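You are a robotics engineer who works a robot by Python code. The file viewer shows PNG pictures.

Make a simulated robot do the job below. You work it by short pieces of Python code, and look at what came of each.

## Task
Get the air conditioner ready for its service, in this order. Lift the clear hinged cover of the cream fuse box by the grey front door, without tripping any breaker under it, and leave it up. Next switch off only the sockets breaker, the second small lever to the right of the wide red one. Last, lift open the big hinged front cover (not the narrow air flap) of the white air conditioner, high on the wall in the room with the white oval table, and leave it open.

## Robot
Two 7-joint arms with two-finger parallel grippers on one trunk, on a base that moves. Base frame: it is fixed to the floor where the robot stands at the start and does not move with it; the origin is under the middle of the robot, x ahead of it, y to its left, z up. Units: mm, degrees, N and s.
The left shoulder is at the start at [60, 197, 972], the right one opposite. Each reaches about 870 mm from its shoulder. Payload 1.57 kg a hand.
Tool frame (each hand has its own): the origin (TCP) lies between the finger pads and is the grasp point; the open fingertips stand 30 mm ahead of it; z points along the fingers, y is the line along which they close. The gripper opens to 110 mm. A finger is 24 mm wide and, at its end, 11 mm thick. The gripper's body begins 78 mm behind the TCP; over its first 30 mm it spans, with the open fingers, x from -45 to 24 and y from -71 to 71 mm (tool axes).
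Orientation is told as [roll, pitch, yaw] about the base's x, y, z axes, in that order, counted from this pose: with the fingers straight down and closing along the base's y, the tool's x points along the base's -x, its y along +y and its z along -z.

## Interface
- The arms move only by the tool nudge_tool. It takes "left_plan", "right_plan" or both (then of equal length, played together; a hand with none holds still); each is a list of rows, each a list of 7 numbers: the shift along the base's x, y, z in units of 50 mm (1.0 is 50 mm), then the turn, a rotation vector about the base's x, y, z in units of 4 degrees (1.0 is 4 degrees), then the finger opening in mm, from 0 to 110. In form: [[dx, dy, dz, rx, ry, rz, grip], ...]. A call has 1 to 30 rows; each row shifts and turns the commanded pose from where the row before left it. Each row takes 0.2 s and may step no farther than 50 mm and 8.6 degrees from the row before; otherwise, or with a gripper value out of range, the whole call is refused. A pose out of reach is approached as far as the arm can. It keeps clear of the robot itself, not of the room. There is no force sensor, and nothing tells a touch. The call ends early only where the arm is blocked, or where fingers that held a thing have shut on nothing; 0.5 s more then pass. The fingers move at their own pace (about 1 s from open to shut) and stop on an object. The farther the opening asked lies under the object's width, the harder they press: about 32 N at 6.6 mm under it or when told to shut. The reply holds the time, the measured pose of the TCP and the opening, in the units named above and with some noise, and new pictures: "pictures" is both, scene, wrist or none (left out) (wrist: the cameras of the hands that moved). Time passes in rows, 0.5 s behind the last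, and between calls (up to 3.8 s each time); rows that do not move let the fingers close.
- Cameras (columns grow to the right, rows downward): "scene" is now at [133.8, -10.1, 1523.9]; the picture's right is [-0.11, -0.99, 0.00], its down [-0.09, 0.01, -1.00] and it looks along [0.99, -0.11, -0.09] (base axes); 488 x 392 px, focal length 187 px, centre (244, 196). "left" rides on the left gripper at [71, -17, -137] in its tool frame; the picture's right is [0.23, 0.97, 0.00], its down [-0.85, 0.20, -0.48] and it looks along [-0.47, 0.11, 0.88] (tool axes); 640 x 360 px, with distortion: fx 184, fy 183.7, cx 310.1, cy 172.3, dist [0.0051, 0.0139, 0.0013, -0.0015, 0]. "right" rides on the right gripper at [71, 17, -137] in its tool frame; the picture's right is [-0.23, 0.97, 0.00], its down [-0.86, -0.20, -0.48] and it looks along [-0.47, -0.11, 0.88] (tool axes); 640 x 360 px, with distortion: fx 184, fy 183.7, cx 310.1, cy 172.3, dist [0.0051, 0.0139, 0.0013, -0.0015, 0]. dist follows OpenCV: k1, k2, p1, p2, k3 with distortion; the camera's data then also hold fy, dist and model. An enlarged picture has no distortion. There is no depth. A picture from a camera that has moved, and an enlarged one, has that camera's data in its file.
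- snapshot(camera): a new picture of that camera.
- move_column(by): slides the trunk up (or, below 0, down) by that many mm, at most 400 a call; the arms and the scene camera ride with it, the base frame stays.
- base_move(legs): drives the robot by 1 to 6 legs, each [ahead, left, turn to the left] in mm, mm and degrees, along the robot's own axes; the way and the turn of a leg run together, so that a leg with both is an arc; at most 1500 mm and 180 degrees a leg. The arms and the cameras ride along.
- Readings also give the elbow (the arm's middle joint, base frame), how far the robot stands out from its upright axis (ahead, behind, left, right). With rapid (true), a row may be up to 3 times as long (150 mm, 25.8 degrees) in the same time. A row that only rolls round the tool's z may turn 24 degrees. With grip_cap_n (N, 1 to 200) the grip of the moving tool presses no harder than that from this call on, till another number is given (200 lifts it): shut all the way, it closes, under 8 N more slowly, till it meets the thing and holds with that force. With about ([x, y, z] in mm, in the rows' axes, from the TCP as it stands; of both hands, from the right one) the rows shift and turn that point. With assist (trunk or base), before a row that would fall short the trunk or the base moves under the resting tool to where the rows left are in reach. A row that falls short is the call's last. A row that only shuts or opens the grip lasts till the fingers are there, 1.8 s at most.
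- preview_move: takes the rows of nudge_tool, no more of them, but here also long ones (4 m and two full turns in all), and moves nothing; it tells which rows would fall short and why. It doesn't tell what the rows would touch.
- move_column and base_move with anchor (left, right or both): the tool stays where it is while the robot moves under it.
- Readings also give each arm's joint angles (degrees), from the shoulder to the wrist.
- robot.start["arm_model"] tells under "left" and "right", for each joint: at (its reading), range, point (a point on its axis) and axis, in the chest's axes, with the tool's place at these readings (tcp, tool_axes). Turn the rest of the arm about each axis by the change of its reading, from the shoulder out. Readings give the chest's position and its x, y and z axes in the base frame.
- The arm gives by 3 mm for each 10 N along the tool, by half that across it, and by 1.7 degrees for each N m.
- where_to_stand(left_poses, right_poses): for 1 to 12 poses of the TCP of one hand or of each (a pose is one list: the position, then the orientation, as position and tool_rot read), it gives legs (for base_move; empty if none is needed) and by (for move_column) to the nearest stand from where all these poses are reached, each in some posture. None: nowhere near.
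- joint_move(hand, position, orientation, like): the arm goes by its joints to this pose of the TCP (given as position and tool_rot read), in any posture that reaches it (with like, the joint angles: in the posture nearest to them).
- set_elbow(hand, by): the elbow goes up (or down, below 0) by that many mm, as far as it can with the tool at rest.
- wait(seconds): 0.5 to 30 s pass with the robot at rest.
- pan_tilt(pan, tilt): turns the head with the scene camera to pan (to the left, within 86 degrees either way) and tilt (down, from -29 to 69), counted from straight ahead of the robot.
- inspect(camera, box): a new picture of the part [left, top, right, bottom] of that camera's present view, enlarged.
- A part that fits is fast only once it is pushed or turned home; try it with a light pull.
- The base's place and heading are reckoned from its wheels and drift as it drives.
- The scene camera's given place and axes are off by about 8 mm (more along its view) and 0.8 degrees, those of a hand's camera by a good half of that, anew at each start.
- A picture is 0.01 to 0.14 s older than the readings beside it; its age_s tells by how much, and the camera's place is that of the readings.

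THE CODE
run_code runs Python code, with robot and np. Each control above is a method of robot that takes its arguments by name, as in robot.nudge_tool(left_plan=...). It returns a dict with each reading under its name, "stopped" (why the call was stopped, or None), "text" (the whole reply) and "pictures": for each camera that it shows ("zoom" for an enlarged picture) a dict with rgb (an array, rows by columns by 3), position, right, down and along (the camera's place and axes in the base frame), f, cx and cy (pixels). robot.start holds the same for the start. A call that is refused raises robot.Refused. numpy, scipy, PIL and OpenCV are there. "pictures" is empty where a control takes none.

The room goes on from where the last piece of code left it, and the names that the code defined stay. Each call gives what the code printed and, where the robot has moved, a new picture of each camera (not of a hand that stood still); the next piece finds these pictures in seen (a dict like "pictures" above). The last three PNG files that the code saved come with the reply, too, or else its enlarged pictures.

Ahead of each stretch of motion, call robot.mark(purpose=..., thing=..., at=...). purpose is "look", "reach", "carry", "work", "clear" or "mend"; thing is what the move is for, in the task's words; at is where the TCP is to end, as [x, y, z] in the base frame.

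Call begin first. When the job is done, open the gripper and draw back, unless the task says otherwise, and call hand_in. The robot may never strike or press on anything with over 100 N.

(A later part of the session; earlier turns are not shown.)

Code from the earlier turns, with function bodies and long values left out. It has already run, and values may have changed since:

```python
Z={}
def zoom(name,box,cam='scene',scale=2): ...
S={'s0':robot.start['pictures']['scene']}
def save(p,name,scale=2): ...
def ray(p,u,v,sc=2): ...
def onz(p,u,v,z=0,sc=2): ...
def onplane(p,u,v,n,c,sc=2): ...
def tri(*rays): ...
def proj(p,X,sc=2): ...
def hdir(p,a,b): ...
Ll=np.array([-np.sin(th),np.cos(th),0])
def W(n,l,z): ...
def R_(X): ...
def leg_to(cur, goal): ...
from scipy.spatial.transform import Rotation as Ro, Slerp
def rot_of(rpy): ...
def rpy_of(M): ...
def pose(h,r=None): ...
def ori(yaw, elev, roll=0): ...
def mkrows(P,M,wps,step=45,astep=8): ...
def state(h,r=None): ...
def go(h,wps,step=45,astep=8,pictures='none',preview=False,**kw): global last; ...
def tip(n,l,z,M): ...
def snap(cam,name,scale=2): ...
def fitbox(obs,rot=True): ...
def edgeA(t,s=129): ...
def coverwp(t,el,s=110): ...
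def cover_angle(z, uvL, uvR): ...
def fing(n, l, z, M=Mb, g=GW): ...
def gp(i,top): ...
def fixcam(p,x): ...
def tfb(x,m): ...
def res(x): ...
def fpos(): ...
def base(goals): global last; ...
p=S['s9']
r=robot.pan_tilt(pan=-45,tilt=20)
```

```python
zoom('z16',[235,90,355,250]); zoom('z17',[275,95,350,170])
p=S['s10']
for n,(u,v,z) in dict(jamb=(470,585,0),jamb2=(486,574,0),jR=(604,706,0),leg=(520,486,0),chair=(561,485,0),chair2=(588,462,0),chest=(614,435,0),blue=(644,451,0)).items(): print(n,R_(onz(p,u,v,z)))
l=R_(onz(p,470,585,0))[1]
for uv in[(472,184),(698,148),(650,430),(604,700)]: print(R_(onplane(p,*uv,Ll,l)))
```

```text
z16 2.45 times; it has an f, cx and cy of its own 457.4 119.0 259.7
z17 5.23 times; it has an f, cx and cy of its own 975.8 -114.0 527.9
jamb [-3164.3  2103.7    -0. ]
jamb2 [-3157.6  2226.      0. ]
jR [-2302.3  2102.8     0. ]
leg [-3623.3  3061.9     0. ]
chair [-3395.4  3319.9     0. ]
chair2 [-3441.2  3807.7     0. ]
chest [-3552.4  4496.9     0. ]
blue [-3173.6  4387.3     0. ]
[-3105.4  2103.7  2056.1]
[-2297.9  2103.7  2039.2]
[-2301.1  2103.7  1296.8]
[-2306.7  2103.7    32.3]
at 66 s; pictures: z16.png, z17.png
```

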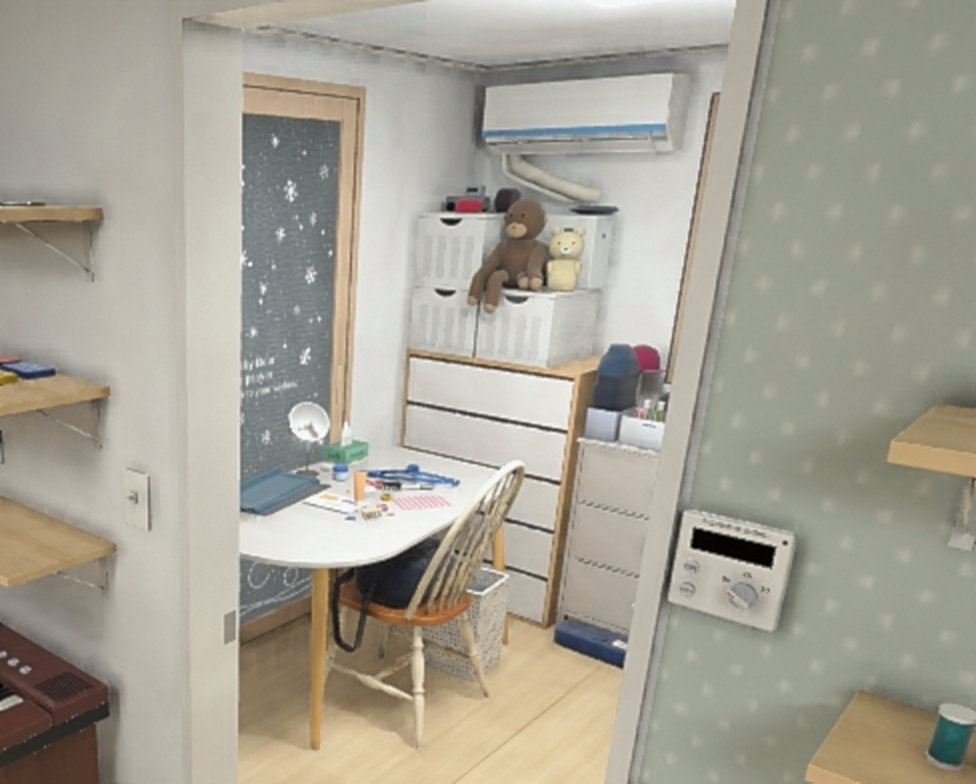

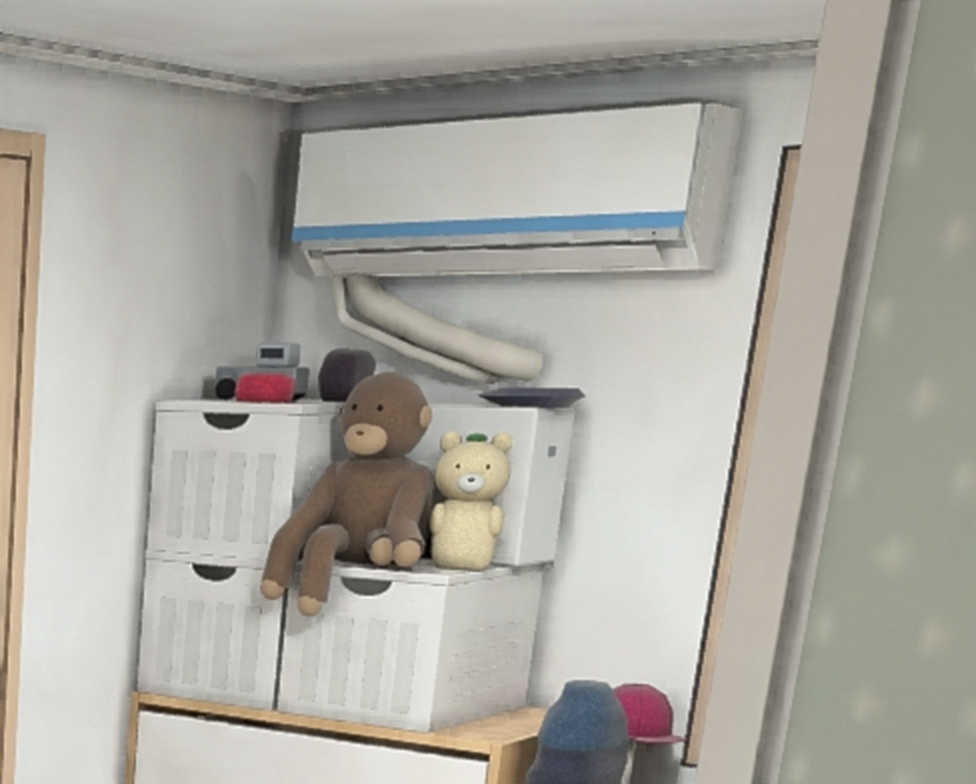

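```python
robot.mark(purpose='reach',thing='air conditioner in the room with the white oval table',at=W(-2850,2900,1430).tolist())
r=robot.set_elbow(hand='left',by=58); last=r; state('left'); print(r['stands out'])
r=base([(-2720,1300,-270)])
r=robot.pan_tilt(pan=0,tilt=25); last=r; S['s11']=r['pictures']['scene']; save(S['s11'],'s11'); snap('right','w6');
```

```text
left tcp [-2260.7   806.7  1430.8] tip [-2288.9   808.9  1420.7] z [-0.939, 0.072, -0.337] y [-0.074, -0.997, -0.006] w 52.6 q [111.1, 41.5, 146.5, 135.1, 89.1, -41.0, -100.3] elbow [-1798.4   585.   1521.5] chest [-1796.7   956.8  1270.2] stopped None
[503.0, 327.0, 453.0, 305.0]
[[1002.0, 453.0, -91.0]]
at [-2717.4  1298.9     0. ] 89.7 None [504.0, 330.0, 453.0, 304.0]
at 74 s; pictures: scene, right, left, s11.png, w6.png
```

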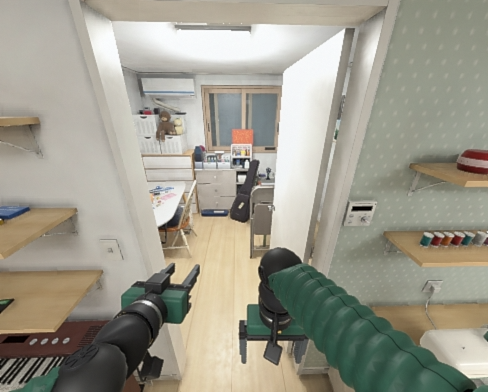

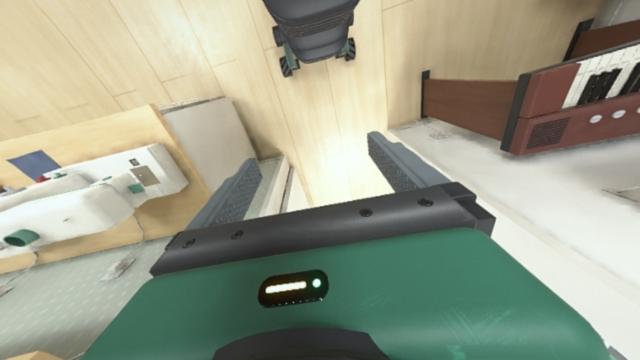

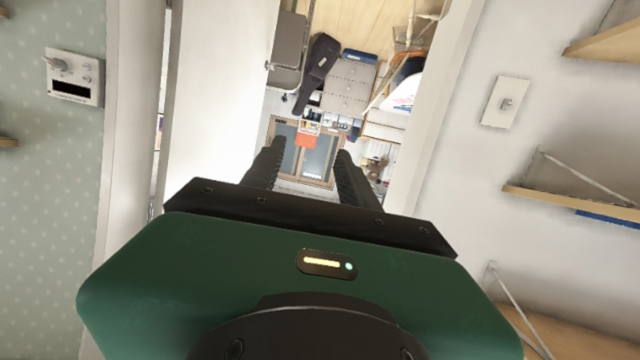

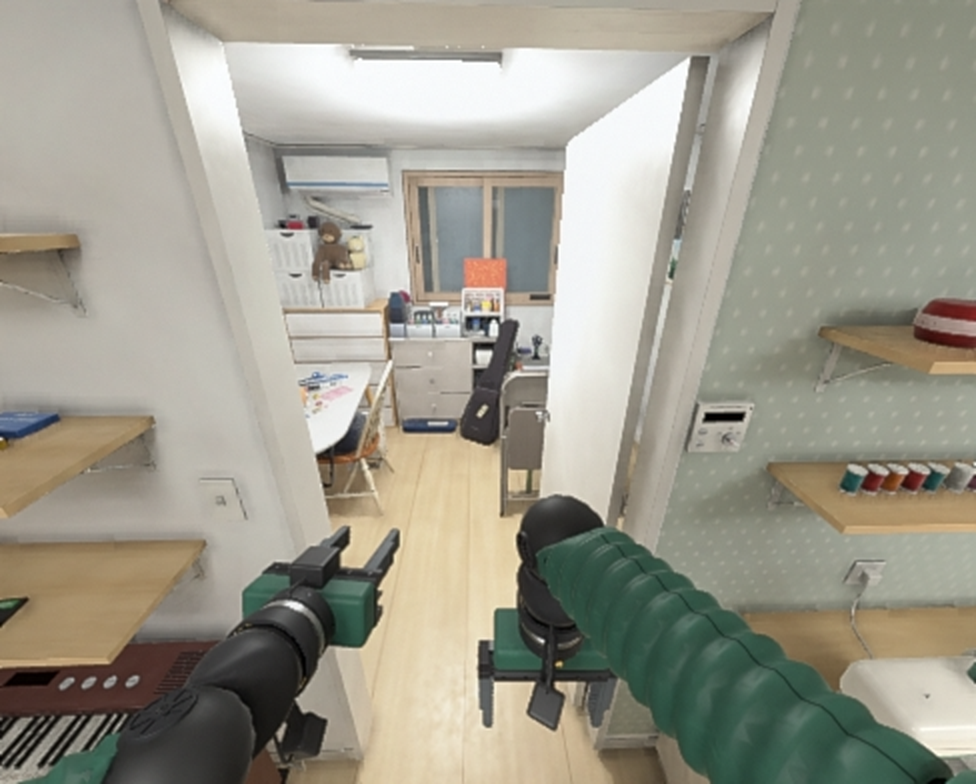

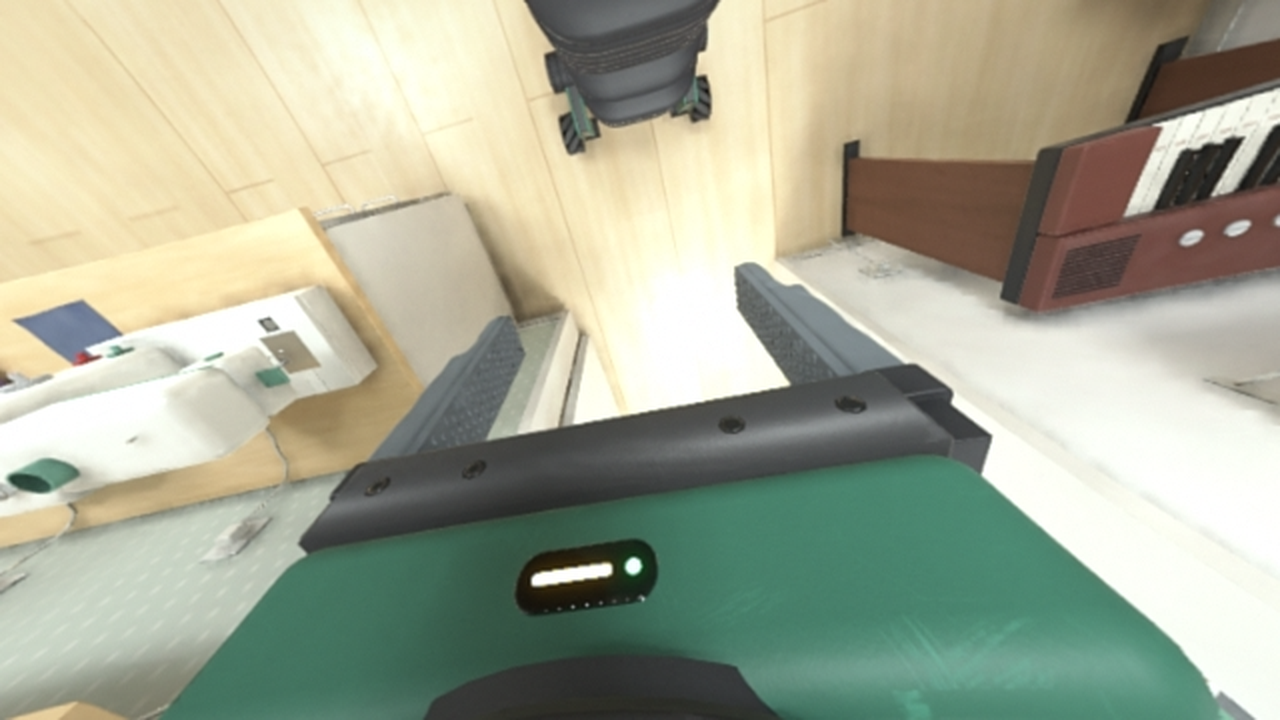

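```python
zoom('z18',[130,65,215,160]); zoom('z19',[145,160,290,270]);zoom('z20',[165,70,205,105])
p=S['s11']
for n,(u,v,z) in dict(jL=(361,759,0),jL2=(373,705,0),jR=(595,749,0),chair=(383,514,0),chair2=(393,472,0),chest=(398,427,0),blue=(403,433,0),blue2=(455,433,0),guitar=(462,438,0),guitar2=(494,447,0),fold=(501,517,0)).items(): print(n,R_(onz(p,u,v,z)))
l=R_(onz(p,361,759,0))[1]
for uv in[(163,10),(775,15)]: print(R_(onplane(p,*uv,Ll,l)))
for uv in[(224,42),(717,55),(690,56)]: print(R_(onplane(p,*uv,Ll,l+135)))
print('door leaf',R_(onz(p,566,146,2030)),R_(onz(p,690,56,2030)))
print(R_(onz(S['w6'],776,260,0)),R_(onz(S['w6'],568,310,0)),R_(onz(S['w6'],588,337,0)),R_(onz(S['w6'],620,413,0)))
for a,b in [((686,212),(386,183)),((293,228),(288,181)),((702,103),(386,158))]:
    X,e=tri(ray(Z['z17'],*a),ray(p,*b)); print(R_(X),e)
```

```text
z18 4.13 times; it has an f, cx and cy of its own 770.3 539.0 540.5
z19 3.37 times; it has an f, cx and cy of its own 628.3 333.2 132.1
z20 11.20 times; it has an f, cx and cy of its own 2090.9 904.8 1411.2
jL [-3172.5  2105.4     0. ]
jL2 [-3174.4  2271.9     0. ]
jR [-2311.9  2129.4     0. ]
chair [-3402.5  3349.2     0. ]
chair2 [-3438.2  3803.1    -0. ]
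chest [-3546.1  4492.1     0. ]
blue [-3477.1  4383.4     0. ]
blue2 [-3000.3  4381.5     0. ]
guitar [-2931.2  4295.3     0. ]
guitar2 [-2647.2  4149.1     0. ]
fold [-2617.5  3318.3     0. ]
[-3146.   2105.4  2039.8]
[-2323.1  2105.4  2037. ]
[-3146.8  2240.4  2051.2]
[-2325.6  2240.4  2036.5]
[-2370.8  2240.4  2035.1]
door leaf [-2416.9  3072.6  2030. ] [-2377.8  2223.8  2030. ]
[-3160.6  2134.1     0. ] [-2297.8  2149.9     0. ] [-2345.   2293.3     0. ] [-2383.6  2737.5     0. ]
[-3520.7  4890.3  2035.2] [8.5, 8.5]
[-4227.   4716.5  2031.4] [12.0, 12.0]
[-3477.9  4788.1  2199.1] [4.7, 4.7]
at 74 s; pictures: z18.png, z19.png, z20.png
```

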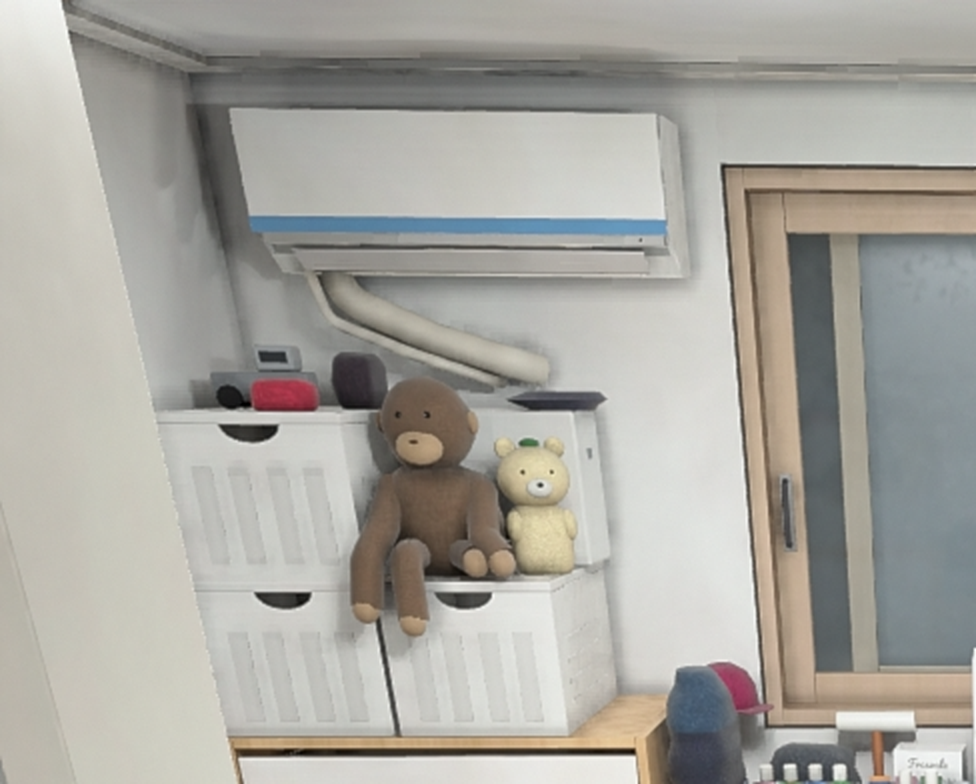

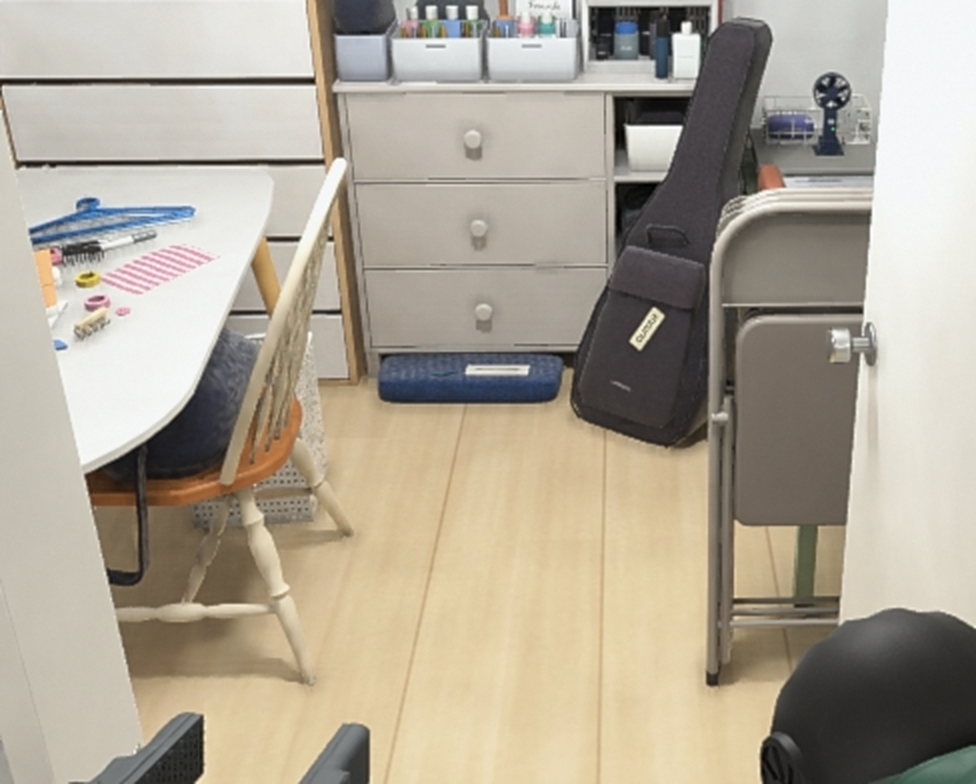

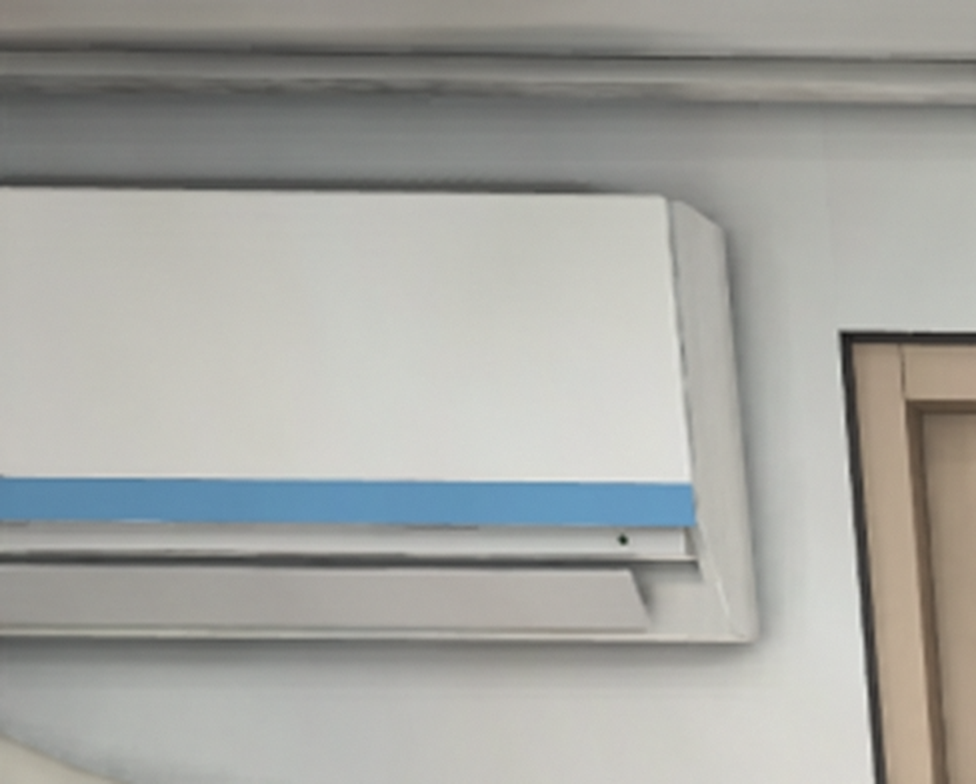

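```python
zoom('wz8',[230,0,390,90],cam='right')
AM=robot.start['arm_model']
def fk(h,q):
    m=AM[h]; T=np.eye(4); pts=[]
    for i in range(7):
        p=np.array(m['point'][i]); pts.append(T[:3,:3]@p+T[:3,3])
        Rm=Ro.from_rotvec(np.array(m['axis'][i])*np.radians(q[i]-m['at'][i])).as_matrix()
        A=np.eye(4);A[:3,:3]=Rm;A[:3,3]=p-Rm@p; T=T@A
    return T[:3,:3]@np.array(m['tcp'])+T[:3,3],T[:3,:3]@np.array(m['tool_axes']).T,np.array(pts)
def chest(r=None):
    r=r or last; return np.array(r['chest position']),np.array(r['chest axes']).T
c,C=chest(); t,Mm,pp=fk('left',last['left_joint angles']); print(c+C@t,last['left_position'],rpy_of(C@Mm),last['left_tool_rot']); print(pp)
for q4 in(2,10,20,30,40): 
    t,Mm,pp=fk('right',[0,0,0,q4,0,0,0]); print(q4,np.linalg.norm(pp[5]-pp[1]),np.linalg.norm(t-pp[1]))
p=Z['z19']
for n,(u,v,z) in dict(chair=(311,684,0),chair2=(350,536,0),chest=(358,386,0),blue=(382,403,0),blue2=(558,403,0),g1=(572,408,30),g1b=(580,421,0),g2=(670,447,0),g3=(705,436,0),fold=(712,686,0),basket=(313,521,0),basket2=(195,527,0)).items(): print(n,R_(onz(p,u,v,z)))
print('chair top',R_(tri(ray(Z['z16'],521,463),ray(Z['z19'],343,162))[0]),'leg2',R_(tri(ray(Z['z16'],489,697),ray(Z['z19'],350,536))[0]),R_(onz(Z['z16'],489,697,0)),'basket',R_(onz(Z['z16'],497,661,0)),R_(onz(Z['z16'],474,679,0)),'tleg',R_(onz(Z['z16'],507,645,0)))
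print('knob',R_(onplane(p,828,345,Ll,3010)),'table edge',R_(onz(p,272,182,730)),R_(onz(p,230,310,730)))
```

```text
wz8 4.01 times; it has an f, cx and cy of its own 738.0 319.4 686.2
[-3348.3   250.9  1432.2] [-3349.4, 251.7, 1430.4] [ -0.8 -70.4 113. ] [-1.0, -70.3, 113.1]
[[ 58.7 196.7 -98.8]
 [ 58.6 196.7   1.2]
 [ 36.2 254.2  71. ]
 [ 10.4 374.8 253.5]
 [ 91.4 310.5 272.3]
 [236.8 161.3 242.9]
 [302.5 155.5 219.4]]
2 621.1460600584887 864.1217387980375
10 623.8266676894618 866.1671005028808
20 622.9030977066279 863.2488675215387
30 617.2385214558922 854.2756378933041
40 606.8760537309201 839.3321954097565
chair [-3400.2  3324.      0. ]
chair2 [-3428.4  3793.5    -0. ]
chest [-3556.8  4470.1     0. ]
blue [-3471.8  4379.      0. ]
blue2 [-2992.8  4377.2     0. ]
g1 [-2949.   4302.2    30. ]
g1b [-2927.7  4285.4     0. ]
g2 [-2689.6  4159.8     0. ]
g3 [-2598.   4211.1     0. ]
fold [-2613.9  3315.2    -0. ]
basket [-3527.6  3850.7     0. ]
basket2 [-3796.   3828.8     0. ]
chair top [-3312.3  3665.3   958.9] leg2 [-3453.3  3878.5   -62.5] [-3401.5  3785.3     0. ] basket [-3529.   4052.3     0. ] [-3514.1  3860.6     0. ] tleg [-3573.4  4203.9     0. ]
knob [-2474.9  3010.    926. ] table edge [-3613.2  4158.4   730. ] [-3509.   3506.9   730. ]
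at 74 s; pictures: wz8.png
```

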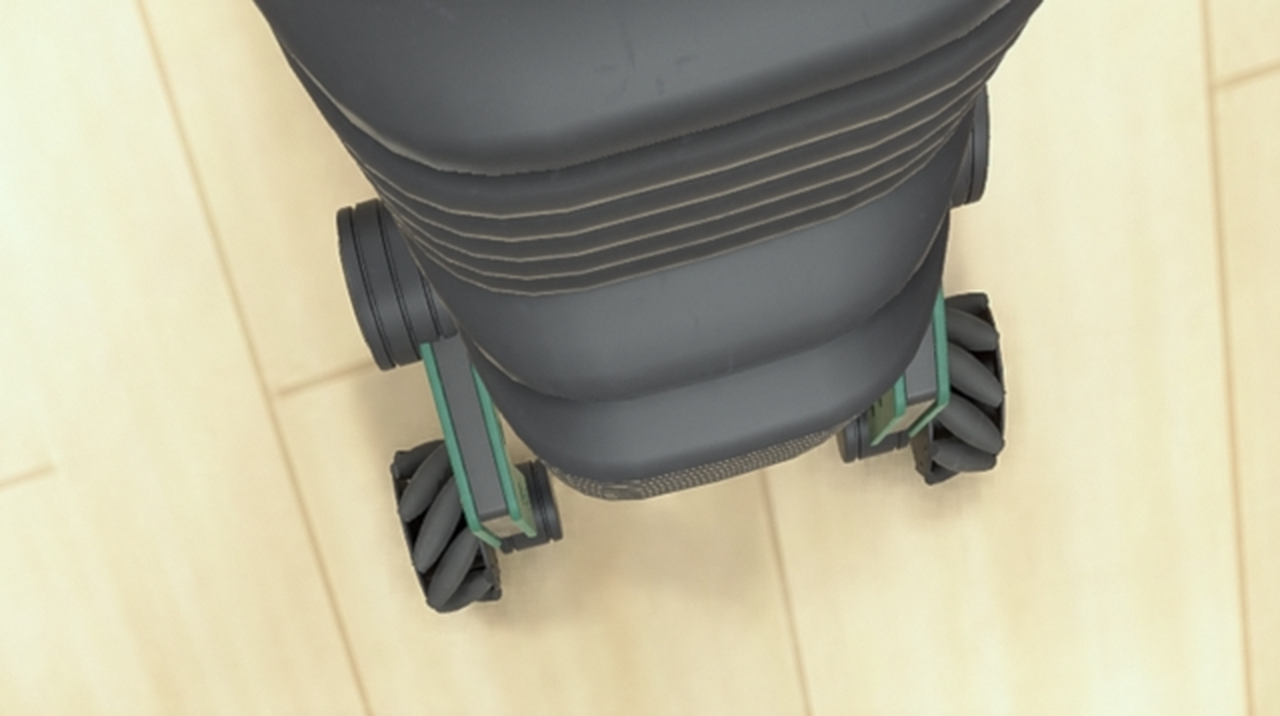

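```python
def toRobot(X,r=None):
    r=r or last; b=r['robot x, y, heading']; a=np.radians(b[2]); d=X[:2]-np.array(b[:2])
    return np.array([np.cos(a)*d[0]+np.sin(a)*d[1],-np.sin(a)*d[0]+np.cos(a)*d[1],X[2]])
for uv in[(390,455),(432,610),(500,600),(1000,465),(988,293),(930,485)]: print(uv,toRobot(onz(Z['wz8'],*uv,76)))
for uv in[(337,210),(380,370),(985,200)]: print(uv,toRobot(onz(Z['wz8'],*uv,250)),toRobot(onz(Z['wz8'],*uv,350)))
for q in ([0,0,0,120,0,-10,0],[0,-10,0,125,0,-5,0],[0,0,10,110,0,30,0]):
    t,Mm,pp=fk('left',q); print(q,t,rpy_of(Mm),pp[3])
```

```text
(390, 455) [ 183.2 -232.7   76. ]
(432, 610) [ 294.3 -232.1   76. ]
(500, 600) [ 300.  -175.9   76. ]
(1000, 465) [298.5 232.4  76. ]
(988, 293) [186.3 236.1  76. ]
(930, 485) [299.5 177.1  76. ]
(337, 210) [  63.5 -202.4  250. ] [  83.9 -190.1  350. ]
(380, 370) [ 151.1 -201.8  250. ] [ 164.2 -189.5  350. ]
(985, 200) [152.8 202.6 250. ] [165.7 180.8 350. ]
[0, 0, 0, 120, 0, -10, 0] [608.  196.5 105.4] [  0.1 -70.1  -0.1] [ 93.7 196.4 311.8]
[0, -10, 0, 125, 0, -5, 0] [563.2 196.5 132.2] [  0.1 -70.1  -0.1] [ 39.2 196.4 313.2]
[0, 0, 10, 110, 0, 30, 0] [545.5 110.7  53.8] [  0.1 -40.1 -10. ] [ 93.1 190.3 311.8]
at 74 s; pictures: none, as the robot has not moved
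```

```python
q=[105,2,114,122,150,-40,-150]
t,Mm,pp=fk('left',q); print(t,rpy_of(Mm),pp[3])
c,C=chest(); X=c+C@t
robot.mark(purpose='clear',thing='doorway to the room with the white oval table',at=X.tolist())
r=robot.joint_move(hand='left',position=X.tolist(),orientation=rpy_of(C@Mm).tolist(),like=q); last=r; state('left'); print(r['stands out'])
```

```text
[469.1 209.6 -31.6] [ 14.2 -24.5  -1.8] [ 90.4 201.4 312.1]
left tcp [-2921.7  1772.1  1238.9] tip [-2928.5  1784.6  1212.5] z [-0.226, 0.414, -0.882] y [-0.973, -0.064, 0.22] w 52.6 q [96.3, 5.0, 106.9, 122.4, 145.5, -41.5, -146.3] elbow [-2929.5  1396.   1582.5] chest [-2714.   1302.6  1271.1] stopped None
[496.0, 330.0, 307.0, 304.0]
at 76 s; pictures: scene, left
```

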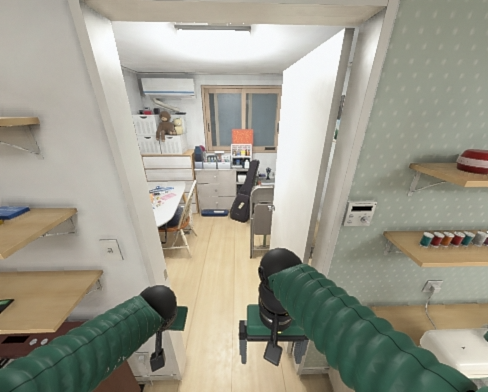

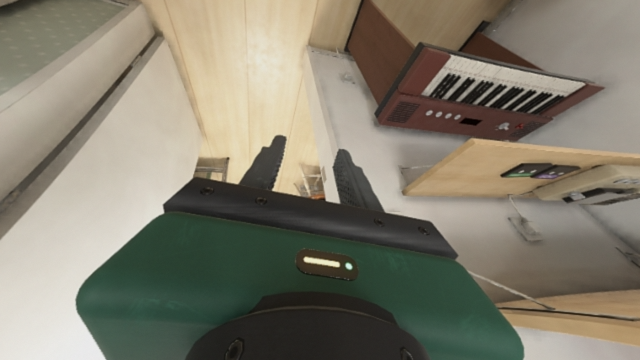

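```python
robot.mark(purpose='reach',thing='front cover of the air conditioner',at=W(-3520,4750,1980).tolist())
r=base([(-2768,1600,90),(-2778,2520,90)]); S['s12']=r['pictures']['scene']; save(S['s12'],'s12'); snap('right','w7'); snap('left','w8');
```

```text
[[301.0, 51.0, 0.0], [920.0, 10.0, 0.0]]
at [-2772.4  2519.9     0. ] 90.2 None [497.0, 315.0, 304.0, 305.0]
at 83 s; pictures: scene, right, left, s12.png, w7.png, w8.png
```

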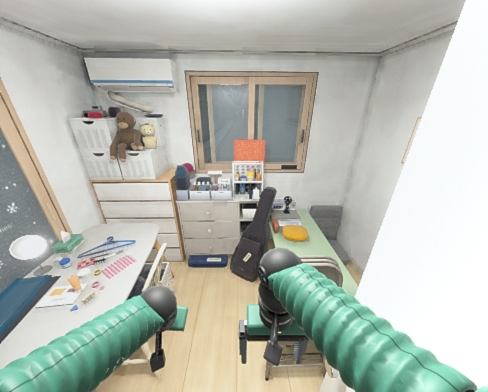

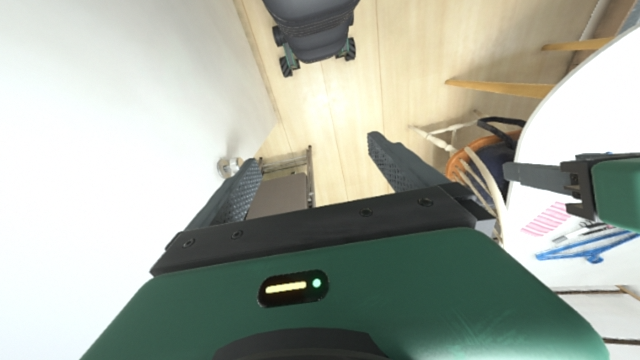

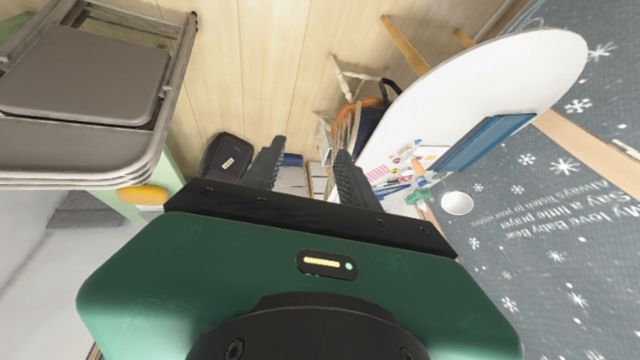

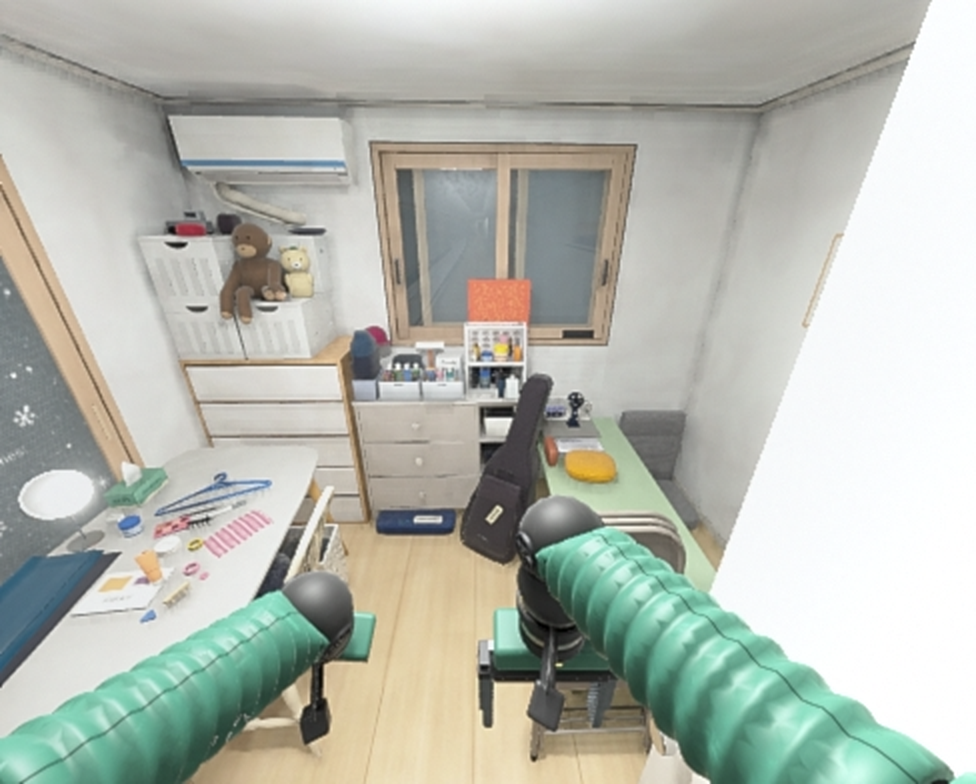

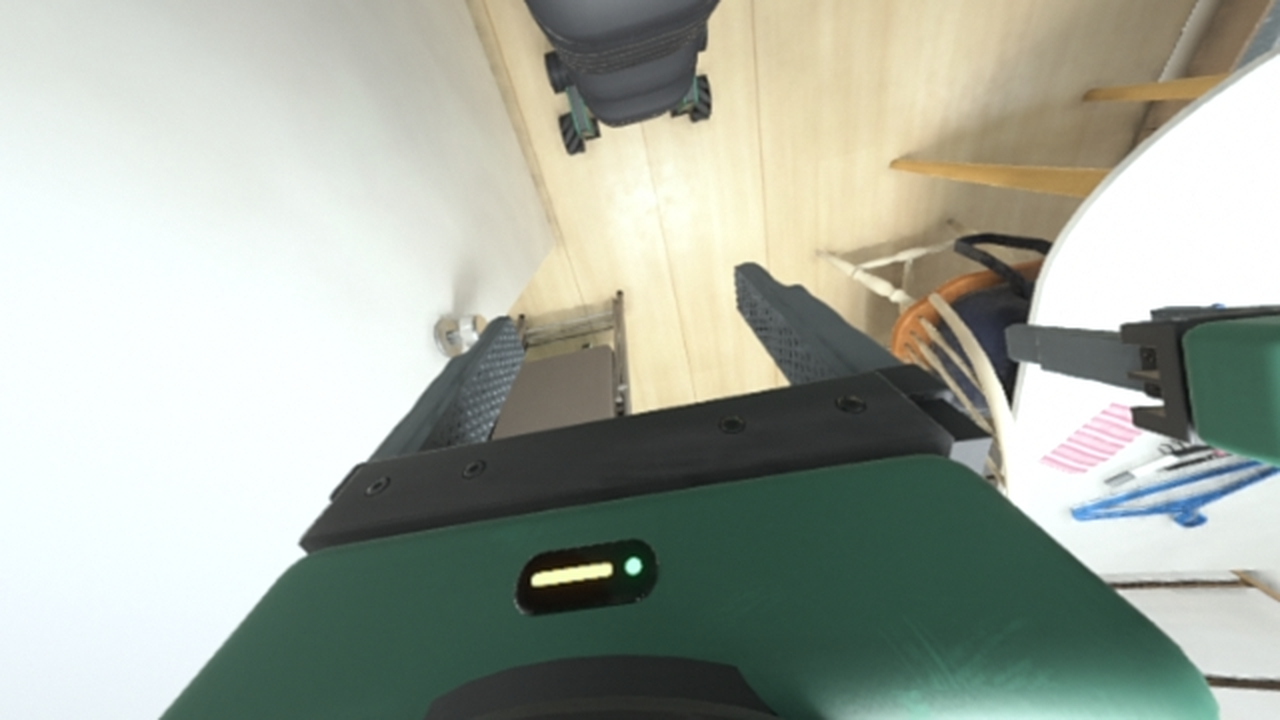

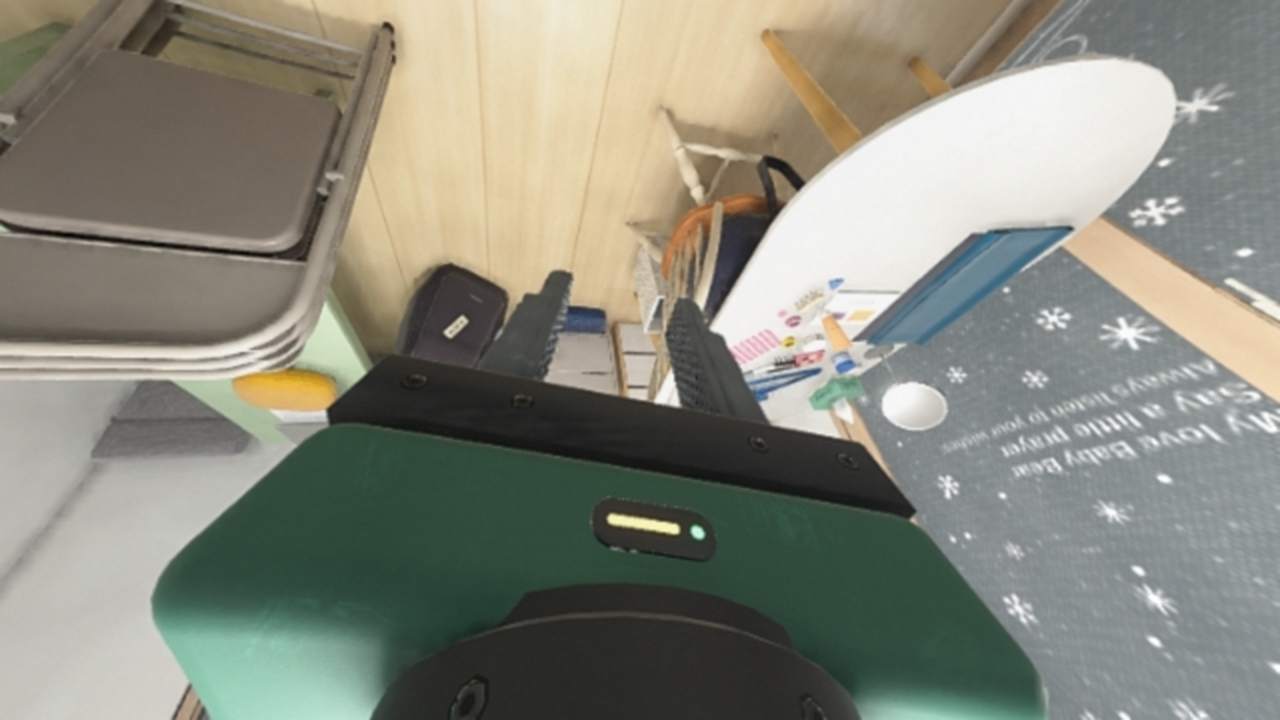

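```python
zoom('z21',[78,45,188,135]); zoom('z22',[145,52,190,97]); zoom('z23',[150,230,280,310])
for nm,pl in dict(w7=dict(fold=(620,291),chair=(816,251)),w8=dict(fold=(388,24),chair=(663,108),chair2=(627,223),g2=(447,264),g1=(507,295)),s12=dict(fold=(533,759),chair=(319,757),chair2=(347,556))).items():
    for k,uv in pl.items(): print(nm,k,R_(onz(S[nm],*uv,0)))
```

```text
z21 4.36 times; it has an f, cx and cy of its own 813.1 727.5 657.7
z22 8.71 times; it has an f, cx and cy of its own 1626.3 910.4 1254.4
z23 3.75 times; it has an f, cx and cy of its own 700.8 352.9 -81.8
w7 fold [-2598.7  3334.7     0. ]
w7 chair [-3379.4  3344.      0. ]
w8 fold [-2599.8  3326.3     0. ]
w8 chair [-3395.5  3334.6     0. ]
w8 chair2 [-3411.8  3799.6     0. ]
w8 g2 [-2668.3  4172.      0. ]
w8 g1 [-2933.5  4340.7     0. ]
s12 fold [-2610.8  3320.      0. ]
s12 chair [-3393.1  3321.6     0. ]
s12 chair2 [-3601.6  4215.9     0. ]
at 83 s; pictures: z21.png, z22.png, z23.png
```

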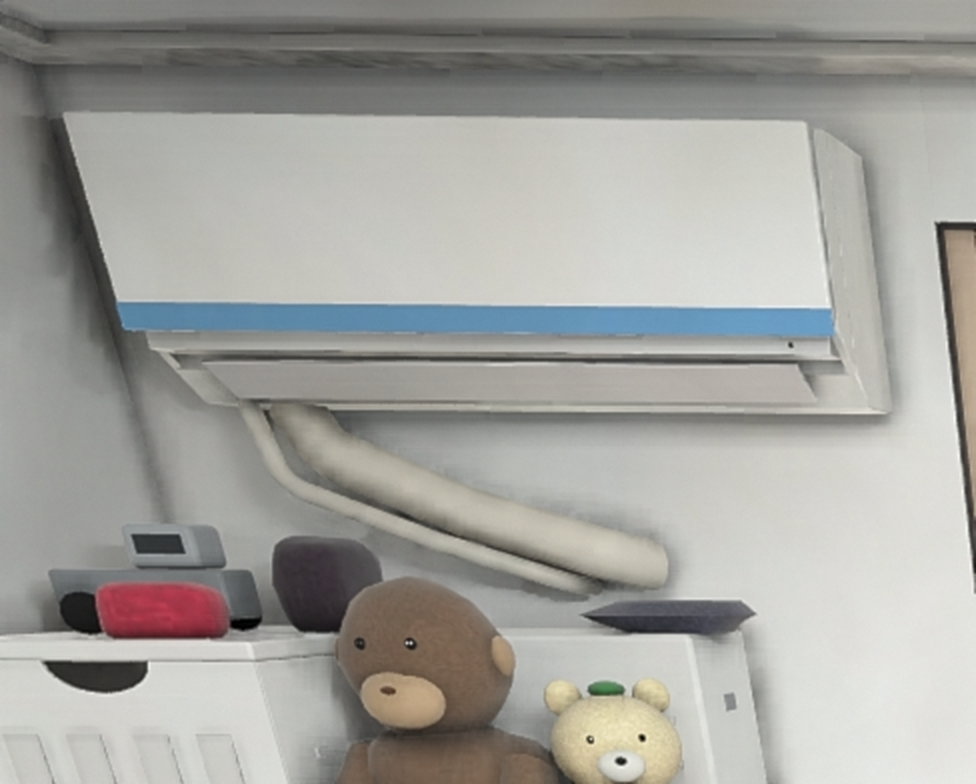

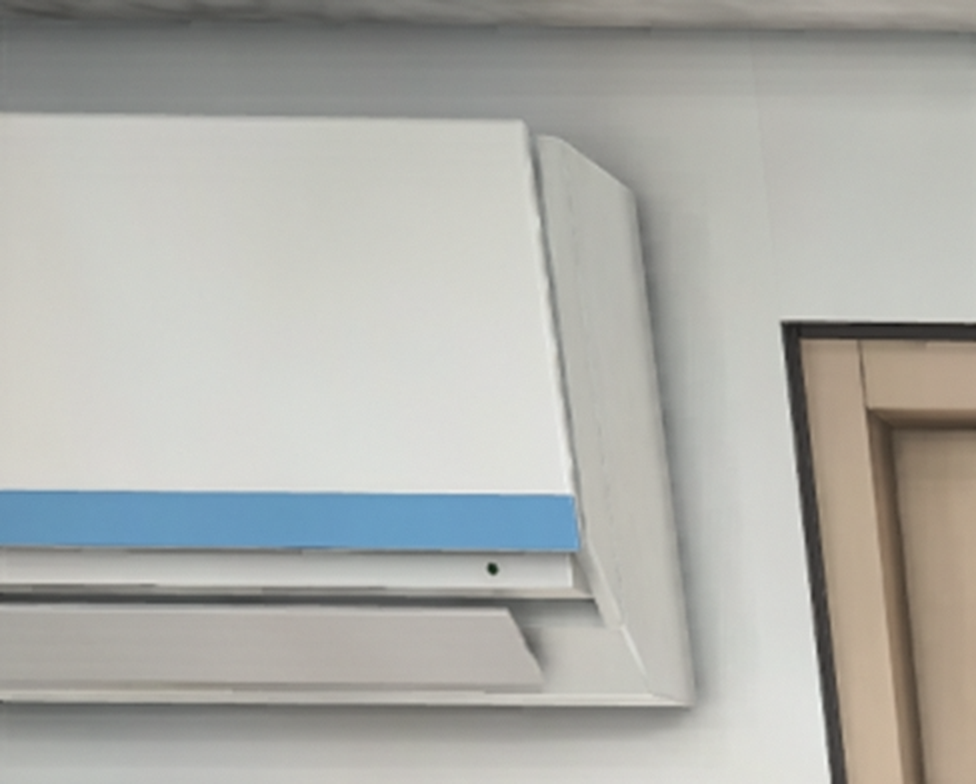

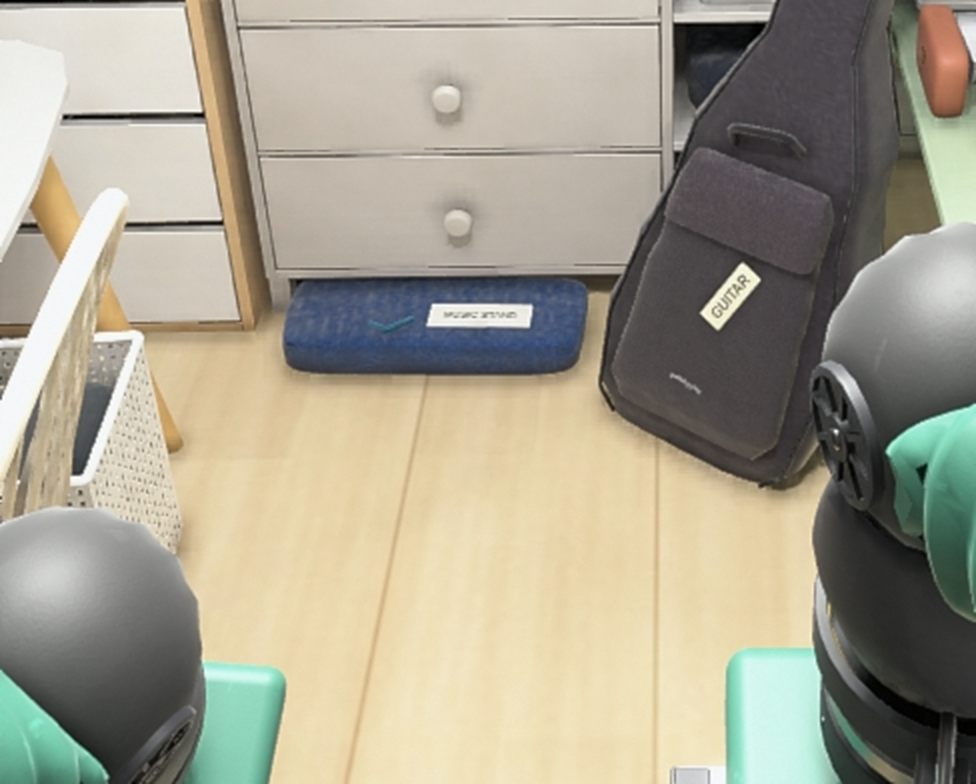

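```python
A=dict(BR=[('z20',(694,526)),('z22',(578,552)),('z17',(683,226))],TR=[('z20',(665,196)),('z22',(522,121)),('z17',(700,103))],BL=[('z18',(253,232)),('z21',(124,330)),('z17',(293,241))],TL=[('z18',(230,109)),('z21',(64,113)),('z17',(301,133))],
 led=[('z20',(623,540)),('z22',(492,569)),('z17',(654,233))],backB=[('z20',(756,641)),('z22',(694,708)),('z17',(711,269))],backT=[('z20',(722,228)),('z22',(634,193)),('z17',(738,108))],flapR=[('z20',(631,571)),('z22',(507,609)),('z17',(654,244))])
for k,v in A.items():
    X,e=tri(*[ray(Z[z],*uv) for z,uv in v]); Y,e2=tri(*[ray(Z[z],*uv) for z,uv in v[:2]]); print(k,R_(X),e,R_(Y),e2)
p=Z['z23']
for n,(u,v,z) in dict(chest=(254,331,0),blue=(295,374,0),blue2=(570,374,0),g1=(600,385,40),g1b=(611,410,0),g2=(770,489,0),g3=(800,478,0),basket=(180,553,0),tleg=(176,450,0),line1=(430,376,0),line2=(347,784,0),line3=(657,445,0),line4=(655,784,0)).items(): print(n,R_(onz(p,u,v,z)))
print('basket top',R_(tri(ray(Z['z23'],141,333),ray(Z['z16'],509,577))[0]))
print('chair top',R_(tri(ray(Z['z23'],118,192),ray(Z['z16'],521,463))[0]))
print('green table',R_(onz(S['s12'],538,440,720)),R_(onz(S['s12'],550,495,720)))
print('monkey foot',R_(tri(ray(S['s12'],246,320),ray(Z['z17'],311,606))[0]),'head',R_(tri(ray(Z['z21'],415,578),ray(Z['z17'],392,373))[0]),'bear',R_(tri(ray(Z['z21'],621,762),ray(Z['z17'],471,481))[0]),'box corner',R_(tri(ray(Z['z18'],552,582),ray(Z['z17'],445,581))[0]))
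```

```text
BR [-3480.6  4781.7  2005.9] [2.6, 7.1, 9.3] [-3469.4  4733.9  2006.1] [0.7, 0.7]
TR [-3467.7  4744.7  2198.7] [3.6, 6.2, 9.7] [-3465.2  4726.7  2200.2] [0.9, 0.9]
BL [-4225.   4702.7  2004. ] [5.6, 7.8, 13.3] [-4226.9  4696.3  2008.2] [1.3, 1.3]
TL [-4221.7  4699.5  2198.3] [5.2, 5.1, 9.9] [-4228.6  4705.2  2203.5] [1.0, 1.0]
led [-3531.4  4783.3  1997.2] [2.8, 7.6, 10.2] [-3521.3  4741.8  1998.4] [1.1, 1.1]
backB [-3474.6  4924.   1939.3] [4.0, 4.9, 8.9] [-3476.8  4929.7  1944. ] [0.6, 0.6]
backT [-3469.5  4919.   2201.5] [3.1, 3.4, 6.3] [-3472.1  4925.2  2205.5] [0.7, 0.7]
flapR [-3528.6  4786.4  1978.3] [2.6, 6.5, 9.1] [-3521.7  4757.1  1980.4] [1.2, 1.2]
chest [-3556.4  4469.1     0. ]
blue [-3460.1  4373.8     0. ]
blue2 [-3005.   4376.2     0. ]
g1 [-2949.6  4315.1    40. ]
g1b [-2932.2  4301.6     0. ]
g2 [-2682.2  4152.7     0. ]
g3 [-2635.8  4172.8     0. ]
basket [-3535.1  4039.3     0. ]
tleg [-3603.7  4219.7     0. ]
line1 [-3235.9  4370.7     0. ]
line2 [-3218.8  3720.      0. ]
line3 [-2855.7  4233.1     0. ]
line4 [-2839.5  3722.      0. ]
basket top [-3560.   4122.5   338.6]
chair top [-3312.2  3666.1   956.2]
green table [-2515.3  4339.1   720. ] [-2514.6  3906.    720. ]
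monkey foot [-3965.   4466.   1326.4] head [-3656.2  4151.7  1763.2] bear [-3902.   4943.2  1537.4] box corner [-3702.1  4505.1  1398. ]
at 83 s; pictures: none, as the robot has not moved
```

```python
def seg(ps,step=15):
    o=[]
    for a,b in zip(ps[:-1],ps[1:]):
        a=np.array(a,float);b=np.array(b,float);n=int(np.linalg.norm(b-a)/step)+2;o+=list(np.linspace(a,b,n))
    return np.array(o)
OB=dict(chair=seg([(-3600,3310),(-3380,3310),(-3400,3812),(-3600,3812)]),basket=seg([(-3510,3850),(-3530,4130)]),tleg=seg([(-3585,4200),(-3585,4235)]),blue=seg([(-3480,4500),(-3480,4368),(-2985,4372),(-2985,4500)]),chest=seg([(-4300,4460),(-3550,4465)]),
 guitar=seg([(-2955,4400),(-2955,4305),(-2682,4150),(-2600,4200)]),fold=seg([(-2200,3310),(-2620,3310),(-2625,3550),(-2520,3550),(-2525,4500)]),chairback=seg([(-3330,3400),(-3295,3500),(-3300,3680),(-3340,3760)]))
def clear(n,l,h,detail=False):
    a=np.radians(h); f=np.array([np.cos(a),np.sin(a)]); s=np.array([-np.sin(a),np.cos(a)]); out={}
    for k,ps in OB.items():
        d=ps-[n,l]; x=d@f;y=d@s
        if k=='chairback': dx=np.maximum(x-220,-x-260); dy=np.abs(y)-200
        else: dx=np.maximum(x-312,-x-320); dy=np.abs(y)-238
        out[k]=float(np.min(np.hypot(np.maximum(dx,0),np.maximum(dy,0))+np.minimum(np.maximum(dx,dy),0)))
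    return {k:round(v) for k,v in out.items()} if detail else min(out.values())
def shoulder(n,l,h,side,z=1494):
    a=np.radians(h); return np.array([n+59*np.cos(a)-side*197*np.sin(a),l+59*np.sin(a)+side*197*np.cos(a),z])
T=np.array([-3490,4722,2005]); rs=[]
for h in range(0,200,5):
    for n in range(-3300,-3000,10):
        for l in range(3900,4140,10):
            c=clear(n,l,h)
            if c>10: rs.append((h,n,l,c,np.linalg.norm(T-shoulder(n,l,h,1)),np.linalg.norm(T-shoulder(n,l,h,-1))))
rs=np.array(rs)
for cm in(15,25,35,45,55):
    s=rs[rs[:,3]>=cm]; print(cm,'left',s[s[:,4].argmin()],'right',s[s[:,5].argmin()])
Ma=ori(27.5+105,45)
for h in('left','right'):
    print(robot.where_to_stand(**{h+'_poses':[[*tip(*T,Ma).tolist(),*rpy_of(Ma).tolist()]]})['text'])
```

```text
15 left [   50.  -3030.   3940.     15.8   868.2  1194.8] right [  165.  -3130.   4030.     15.8  1037.5   789.3]
25 left [   65.  -3020.   3930.     26.2   889.2  1179. ] right [  165.  -3120.   4010.     25.7  1056.7   806.3]
35 left [   65.  -3010.   3920.     35.1   900.1  1191.7] right [  160.  -3100.   4000.     37.7  1057.9   830.5]
45 left [  110.  -3130.   3950.     47.2   948.5   978.8] right [  155.  -3060.   3970.     48.9  1080.4   879.4]
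55 left [  115.  -3120.   3930.     58.6   981.9   982.2] right [  155.  -3020.   3960.     56.7  1100.2   907.1]
Traceback (most recent call last):
  File "code41", line 29, in <module>
    print(robot.where_to_stand(**{h+'_poses':[[*tip(*T,Ma).tolist(),*rpy_of(Ma).tolist()]]})['text'])
          ~~~~~~~~~~~~~~~~~~~~^^^^^^^^^^^^^^^^^^^^^^^^^^^^^^^^^^^^^^^^^^^^^^^^^^^^^^^^^^^^^^
Refused: -5261.713326974576 is not a number from -5000 to 5000
at 83 s; pictures: none, as the robot has not moved
```

```python
for h in range(90,170,10):
    best=[]
    for l in (3500,3600,3700,3800,3850,3900,3950,4000):
        c,n=max((clear(n,l,h),n) for n in range(-3200,-2850,10)); best.append((l,n,round(c)))
    print(h,best)
```

```text
90 [(3500, -2980, 115), (3600, -2980, 115), (3700, -2980, 115), (3800, -3010, 77), (3850, -3040, 49), (3900, -3070, 20), (3950, -3100, -2), (4000, -3150, -17)]
100 [(3500, -2980, 84), (3600, -3000, 82), (3700, -3010, 89), (3800, -3030, 84), (3850, -3070, 56), (3900, -3100, 32), (3950, -3130, 7), (4000, -3150, 7)]
110 [(3500, -2990, 45), (3600, -3000, 45), (3700, -3020, 63), (3800, -3040, 85), (3850, -3070, 69), (3900, -3110, 49), (3950, -3130, 47), (4000, -3120, 1)]
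120 [(3500, -3000, 14), (3600, -3000, 12), (3700, -3020, 30), (3800, -3010, 89), (3850, -3050, 80), (3900, -3080, 73), (3950, -3070, 33), (4000, -3050, -8)]
130 [(3500, -3010, -4), (3600, -3010, -3), (3700, -2990, 26), (3800, -2980, 71), (3850, -3000, 89), (3900, -3030, 80), (3950, -3020, 30), (4000, -3030, -10)]
140 [(3500, -3010, -8), (3600, -3000, -1), (3700, -2970, 34), (3800, -2960, 41), (3850, -2980, 61), (3900, -3000, 80), (3950, -2980, 39), (4000, -3010, -3)]
150 [(3500, -3010, -8), (3600, -2980, 12), (3700, -2960, 43), (3800, -2960, 42), (3850, -2960, 42), (3900, -2970, 52), (3950, -3000, 59), (4000, -2930, 11)]
160 [(3500, -3000, 8), (3600, -2980, 31), (3700, -2970, 47), (3800, -2960, 56), (3850, -2960, 56), (3900, -2960, 56), (3950, -2980, 50), (4000, -3090, 39)]
at 83 s; pictures: none, as the robot has not moved
```

```python
robot.mark(purpose='reach',thing='front cover of the air conditioner',at=W(-3490,4700,1980).tolist())
r=base([(-2985,2900,90),(-2995,3560,92)]); S['s13']=r['pictures']['scene']; save(S['s13'],'s13'); snap('right','w9'); snap('left','w10');
```

```text
[[380.0, 212.0, -0.0], [660.0, -2.0, 2.0]]
at [-2991.9  3549.7     0. ] 92.3 None [494.0, 332.0, 294.0, 305.0]
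at 89 s; pictures: scene, right, left, s13.png, w9.png, w10.png
```

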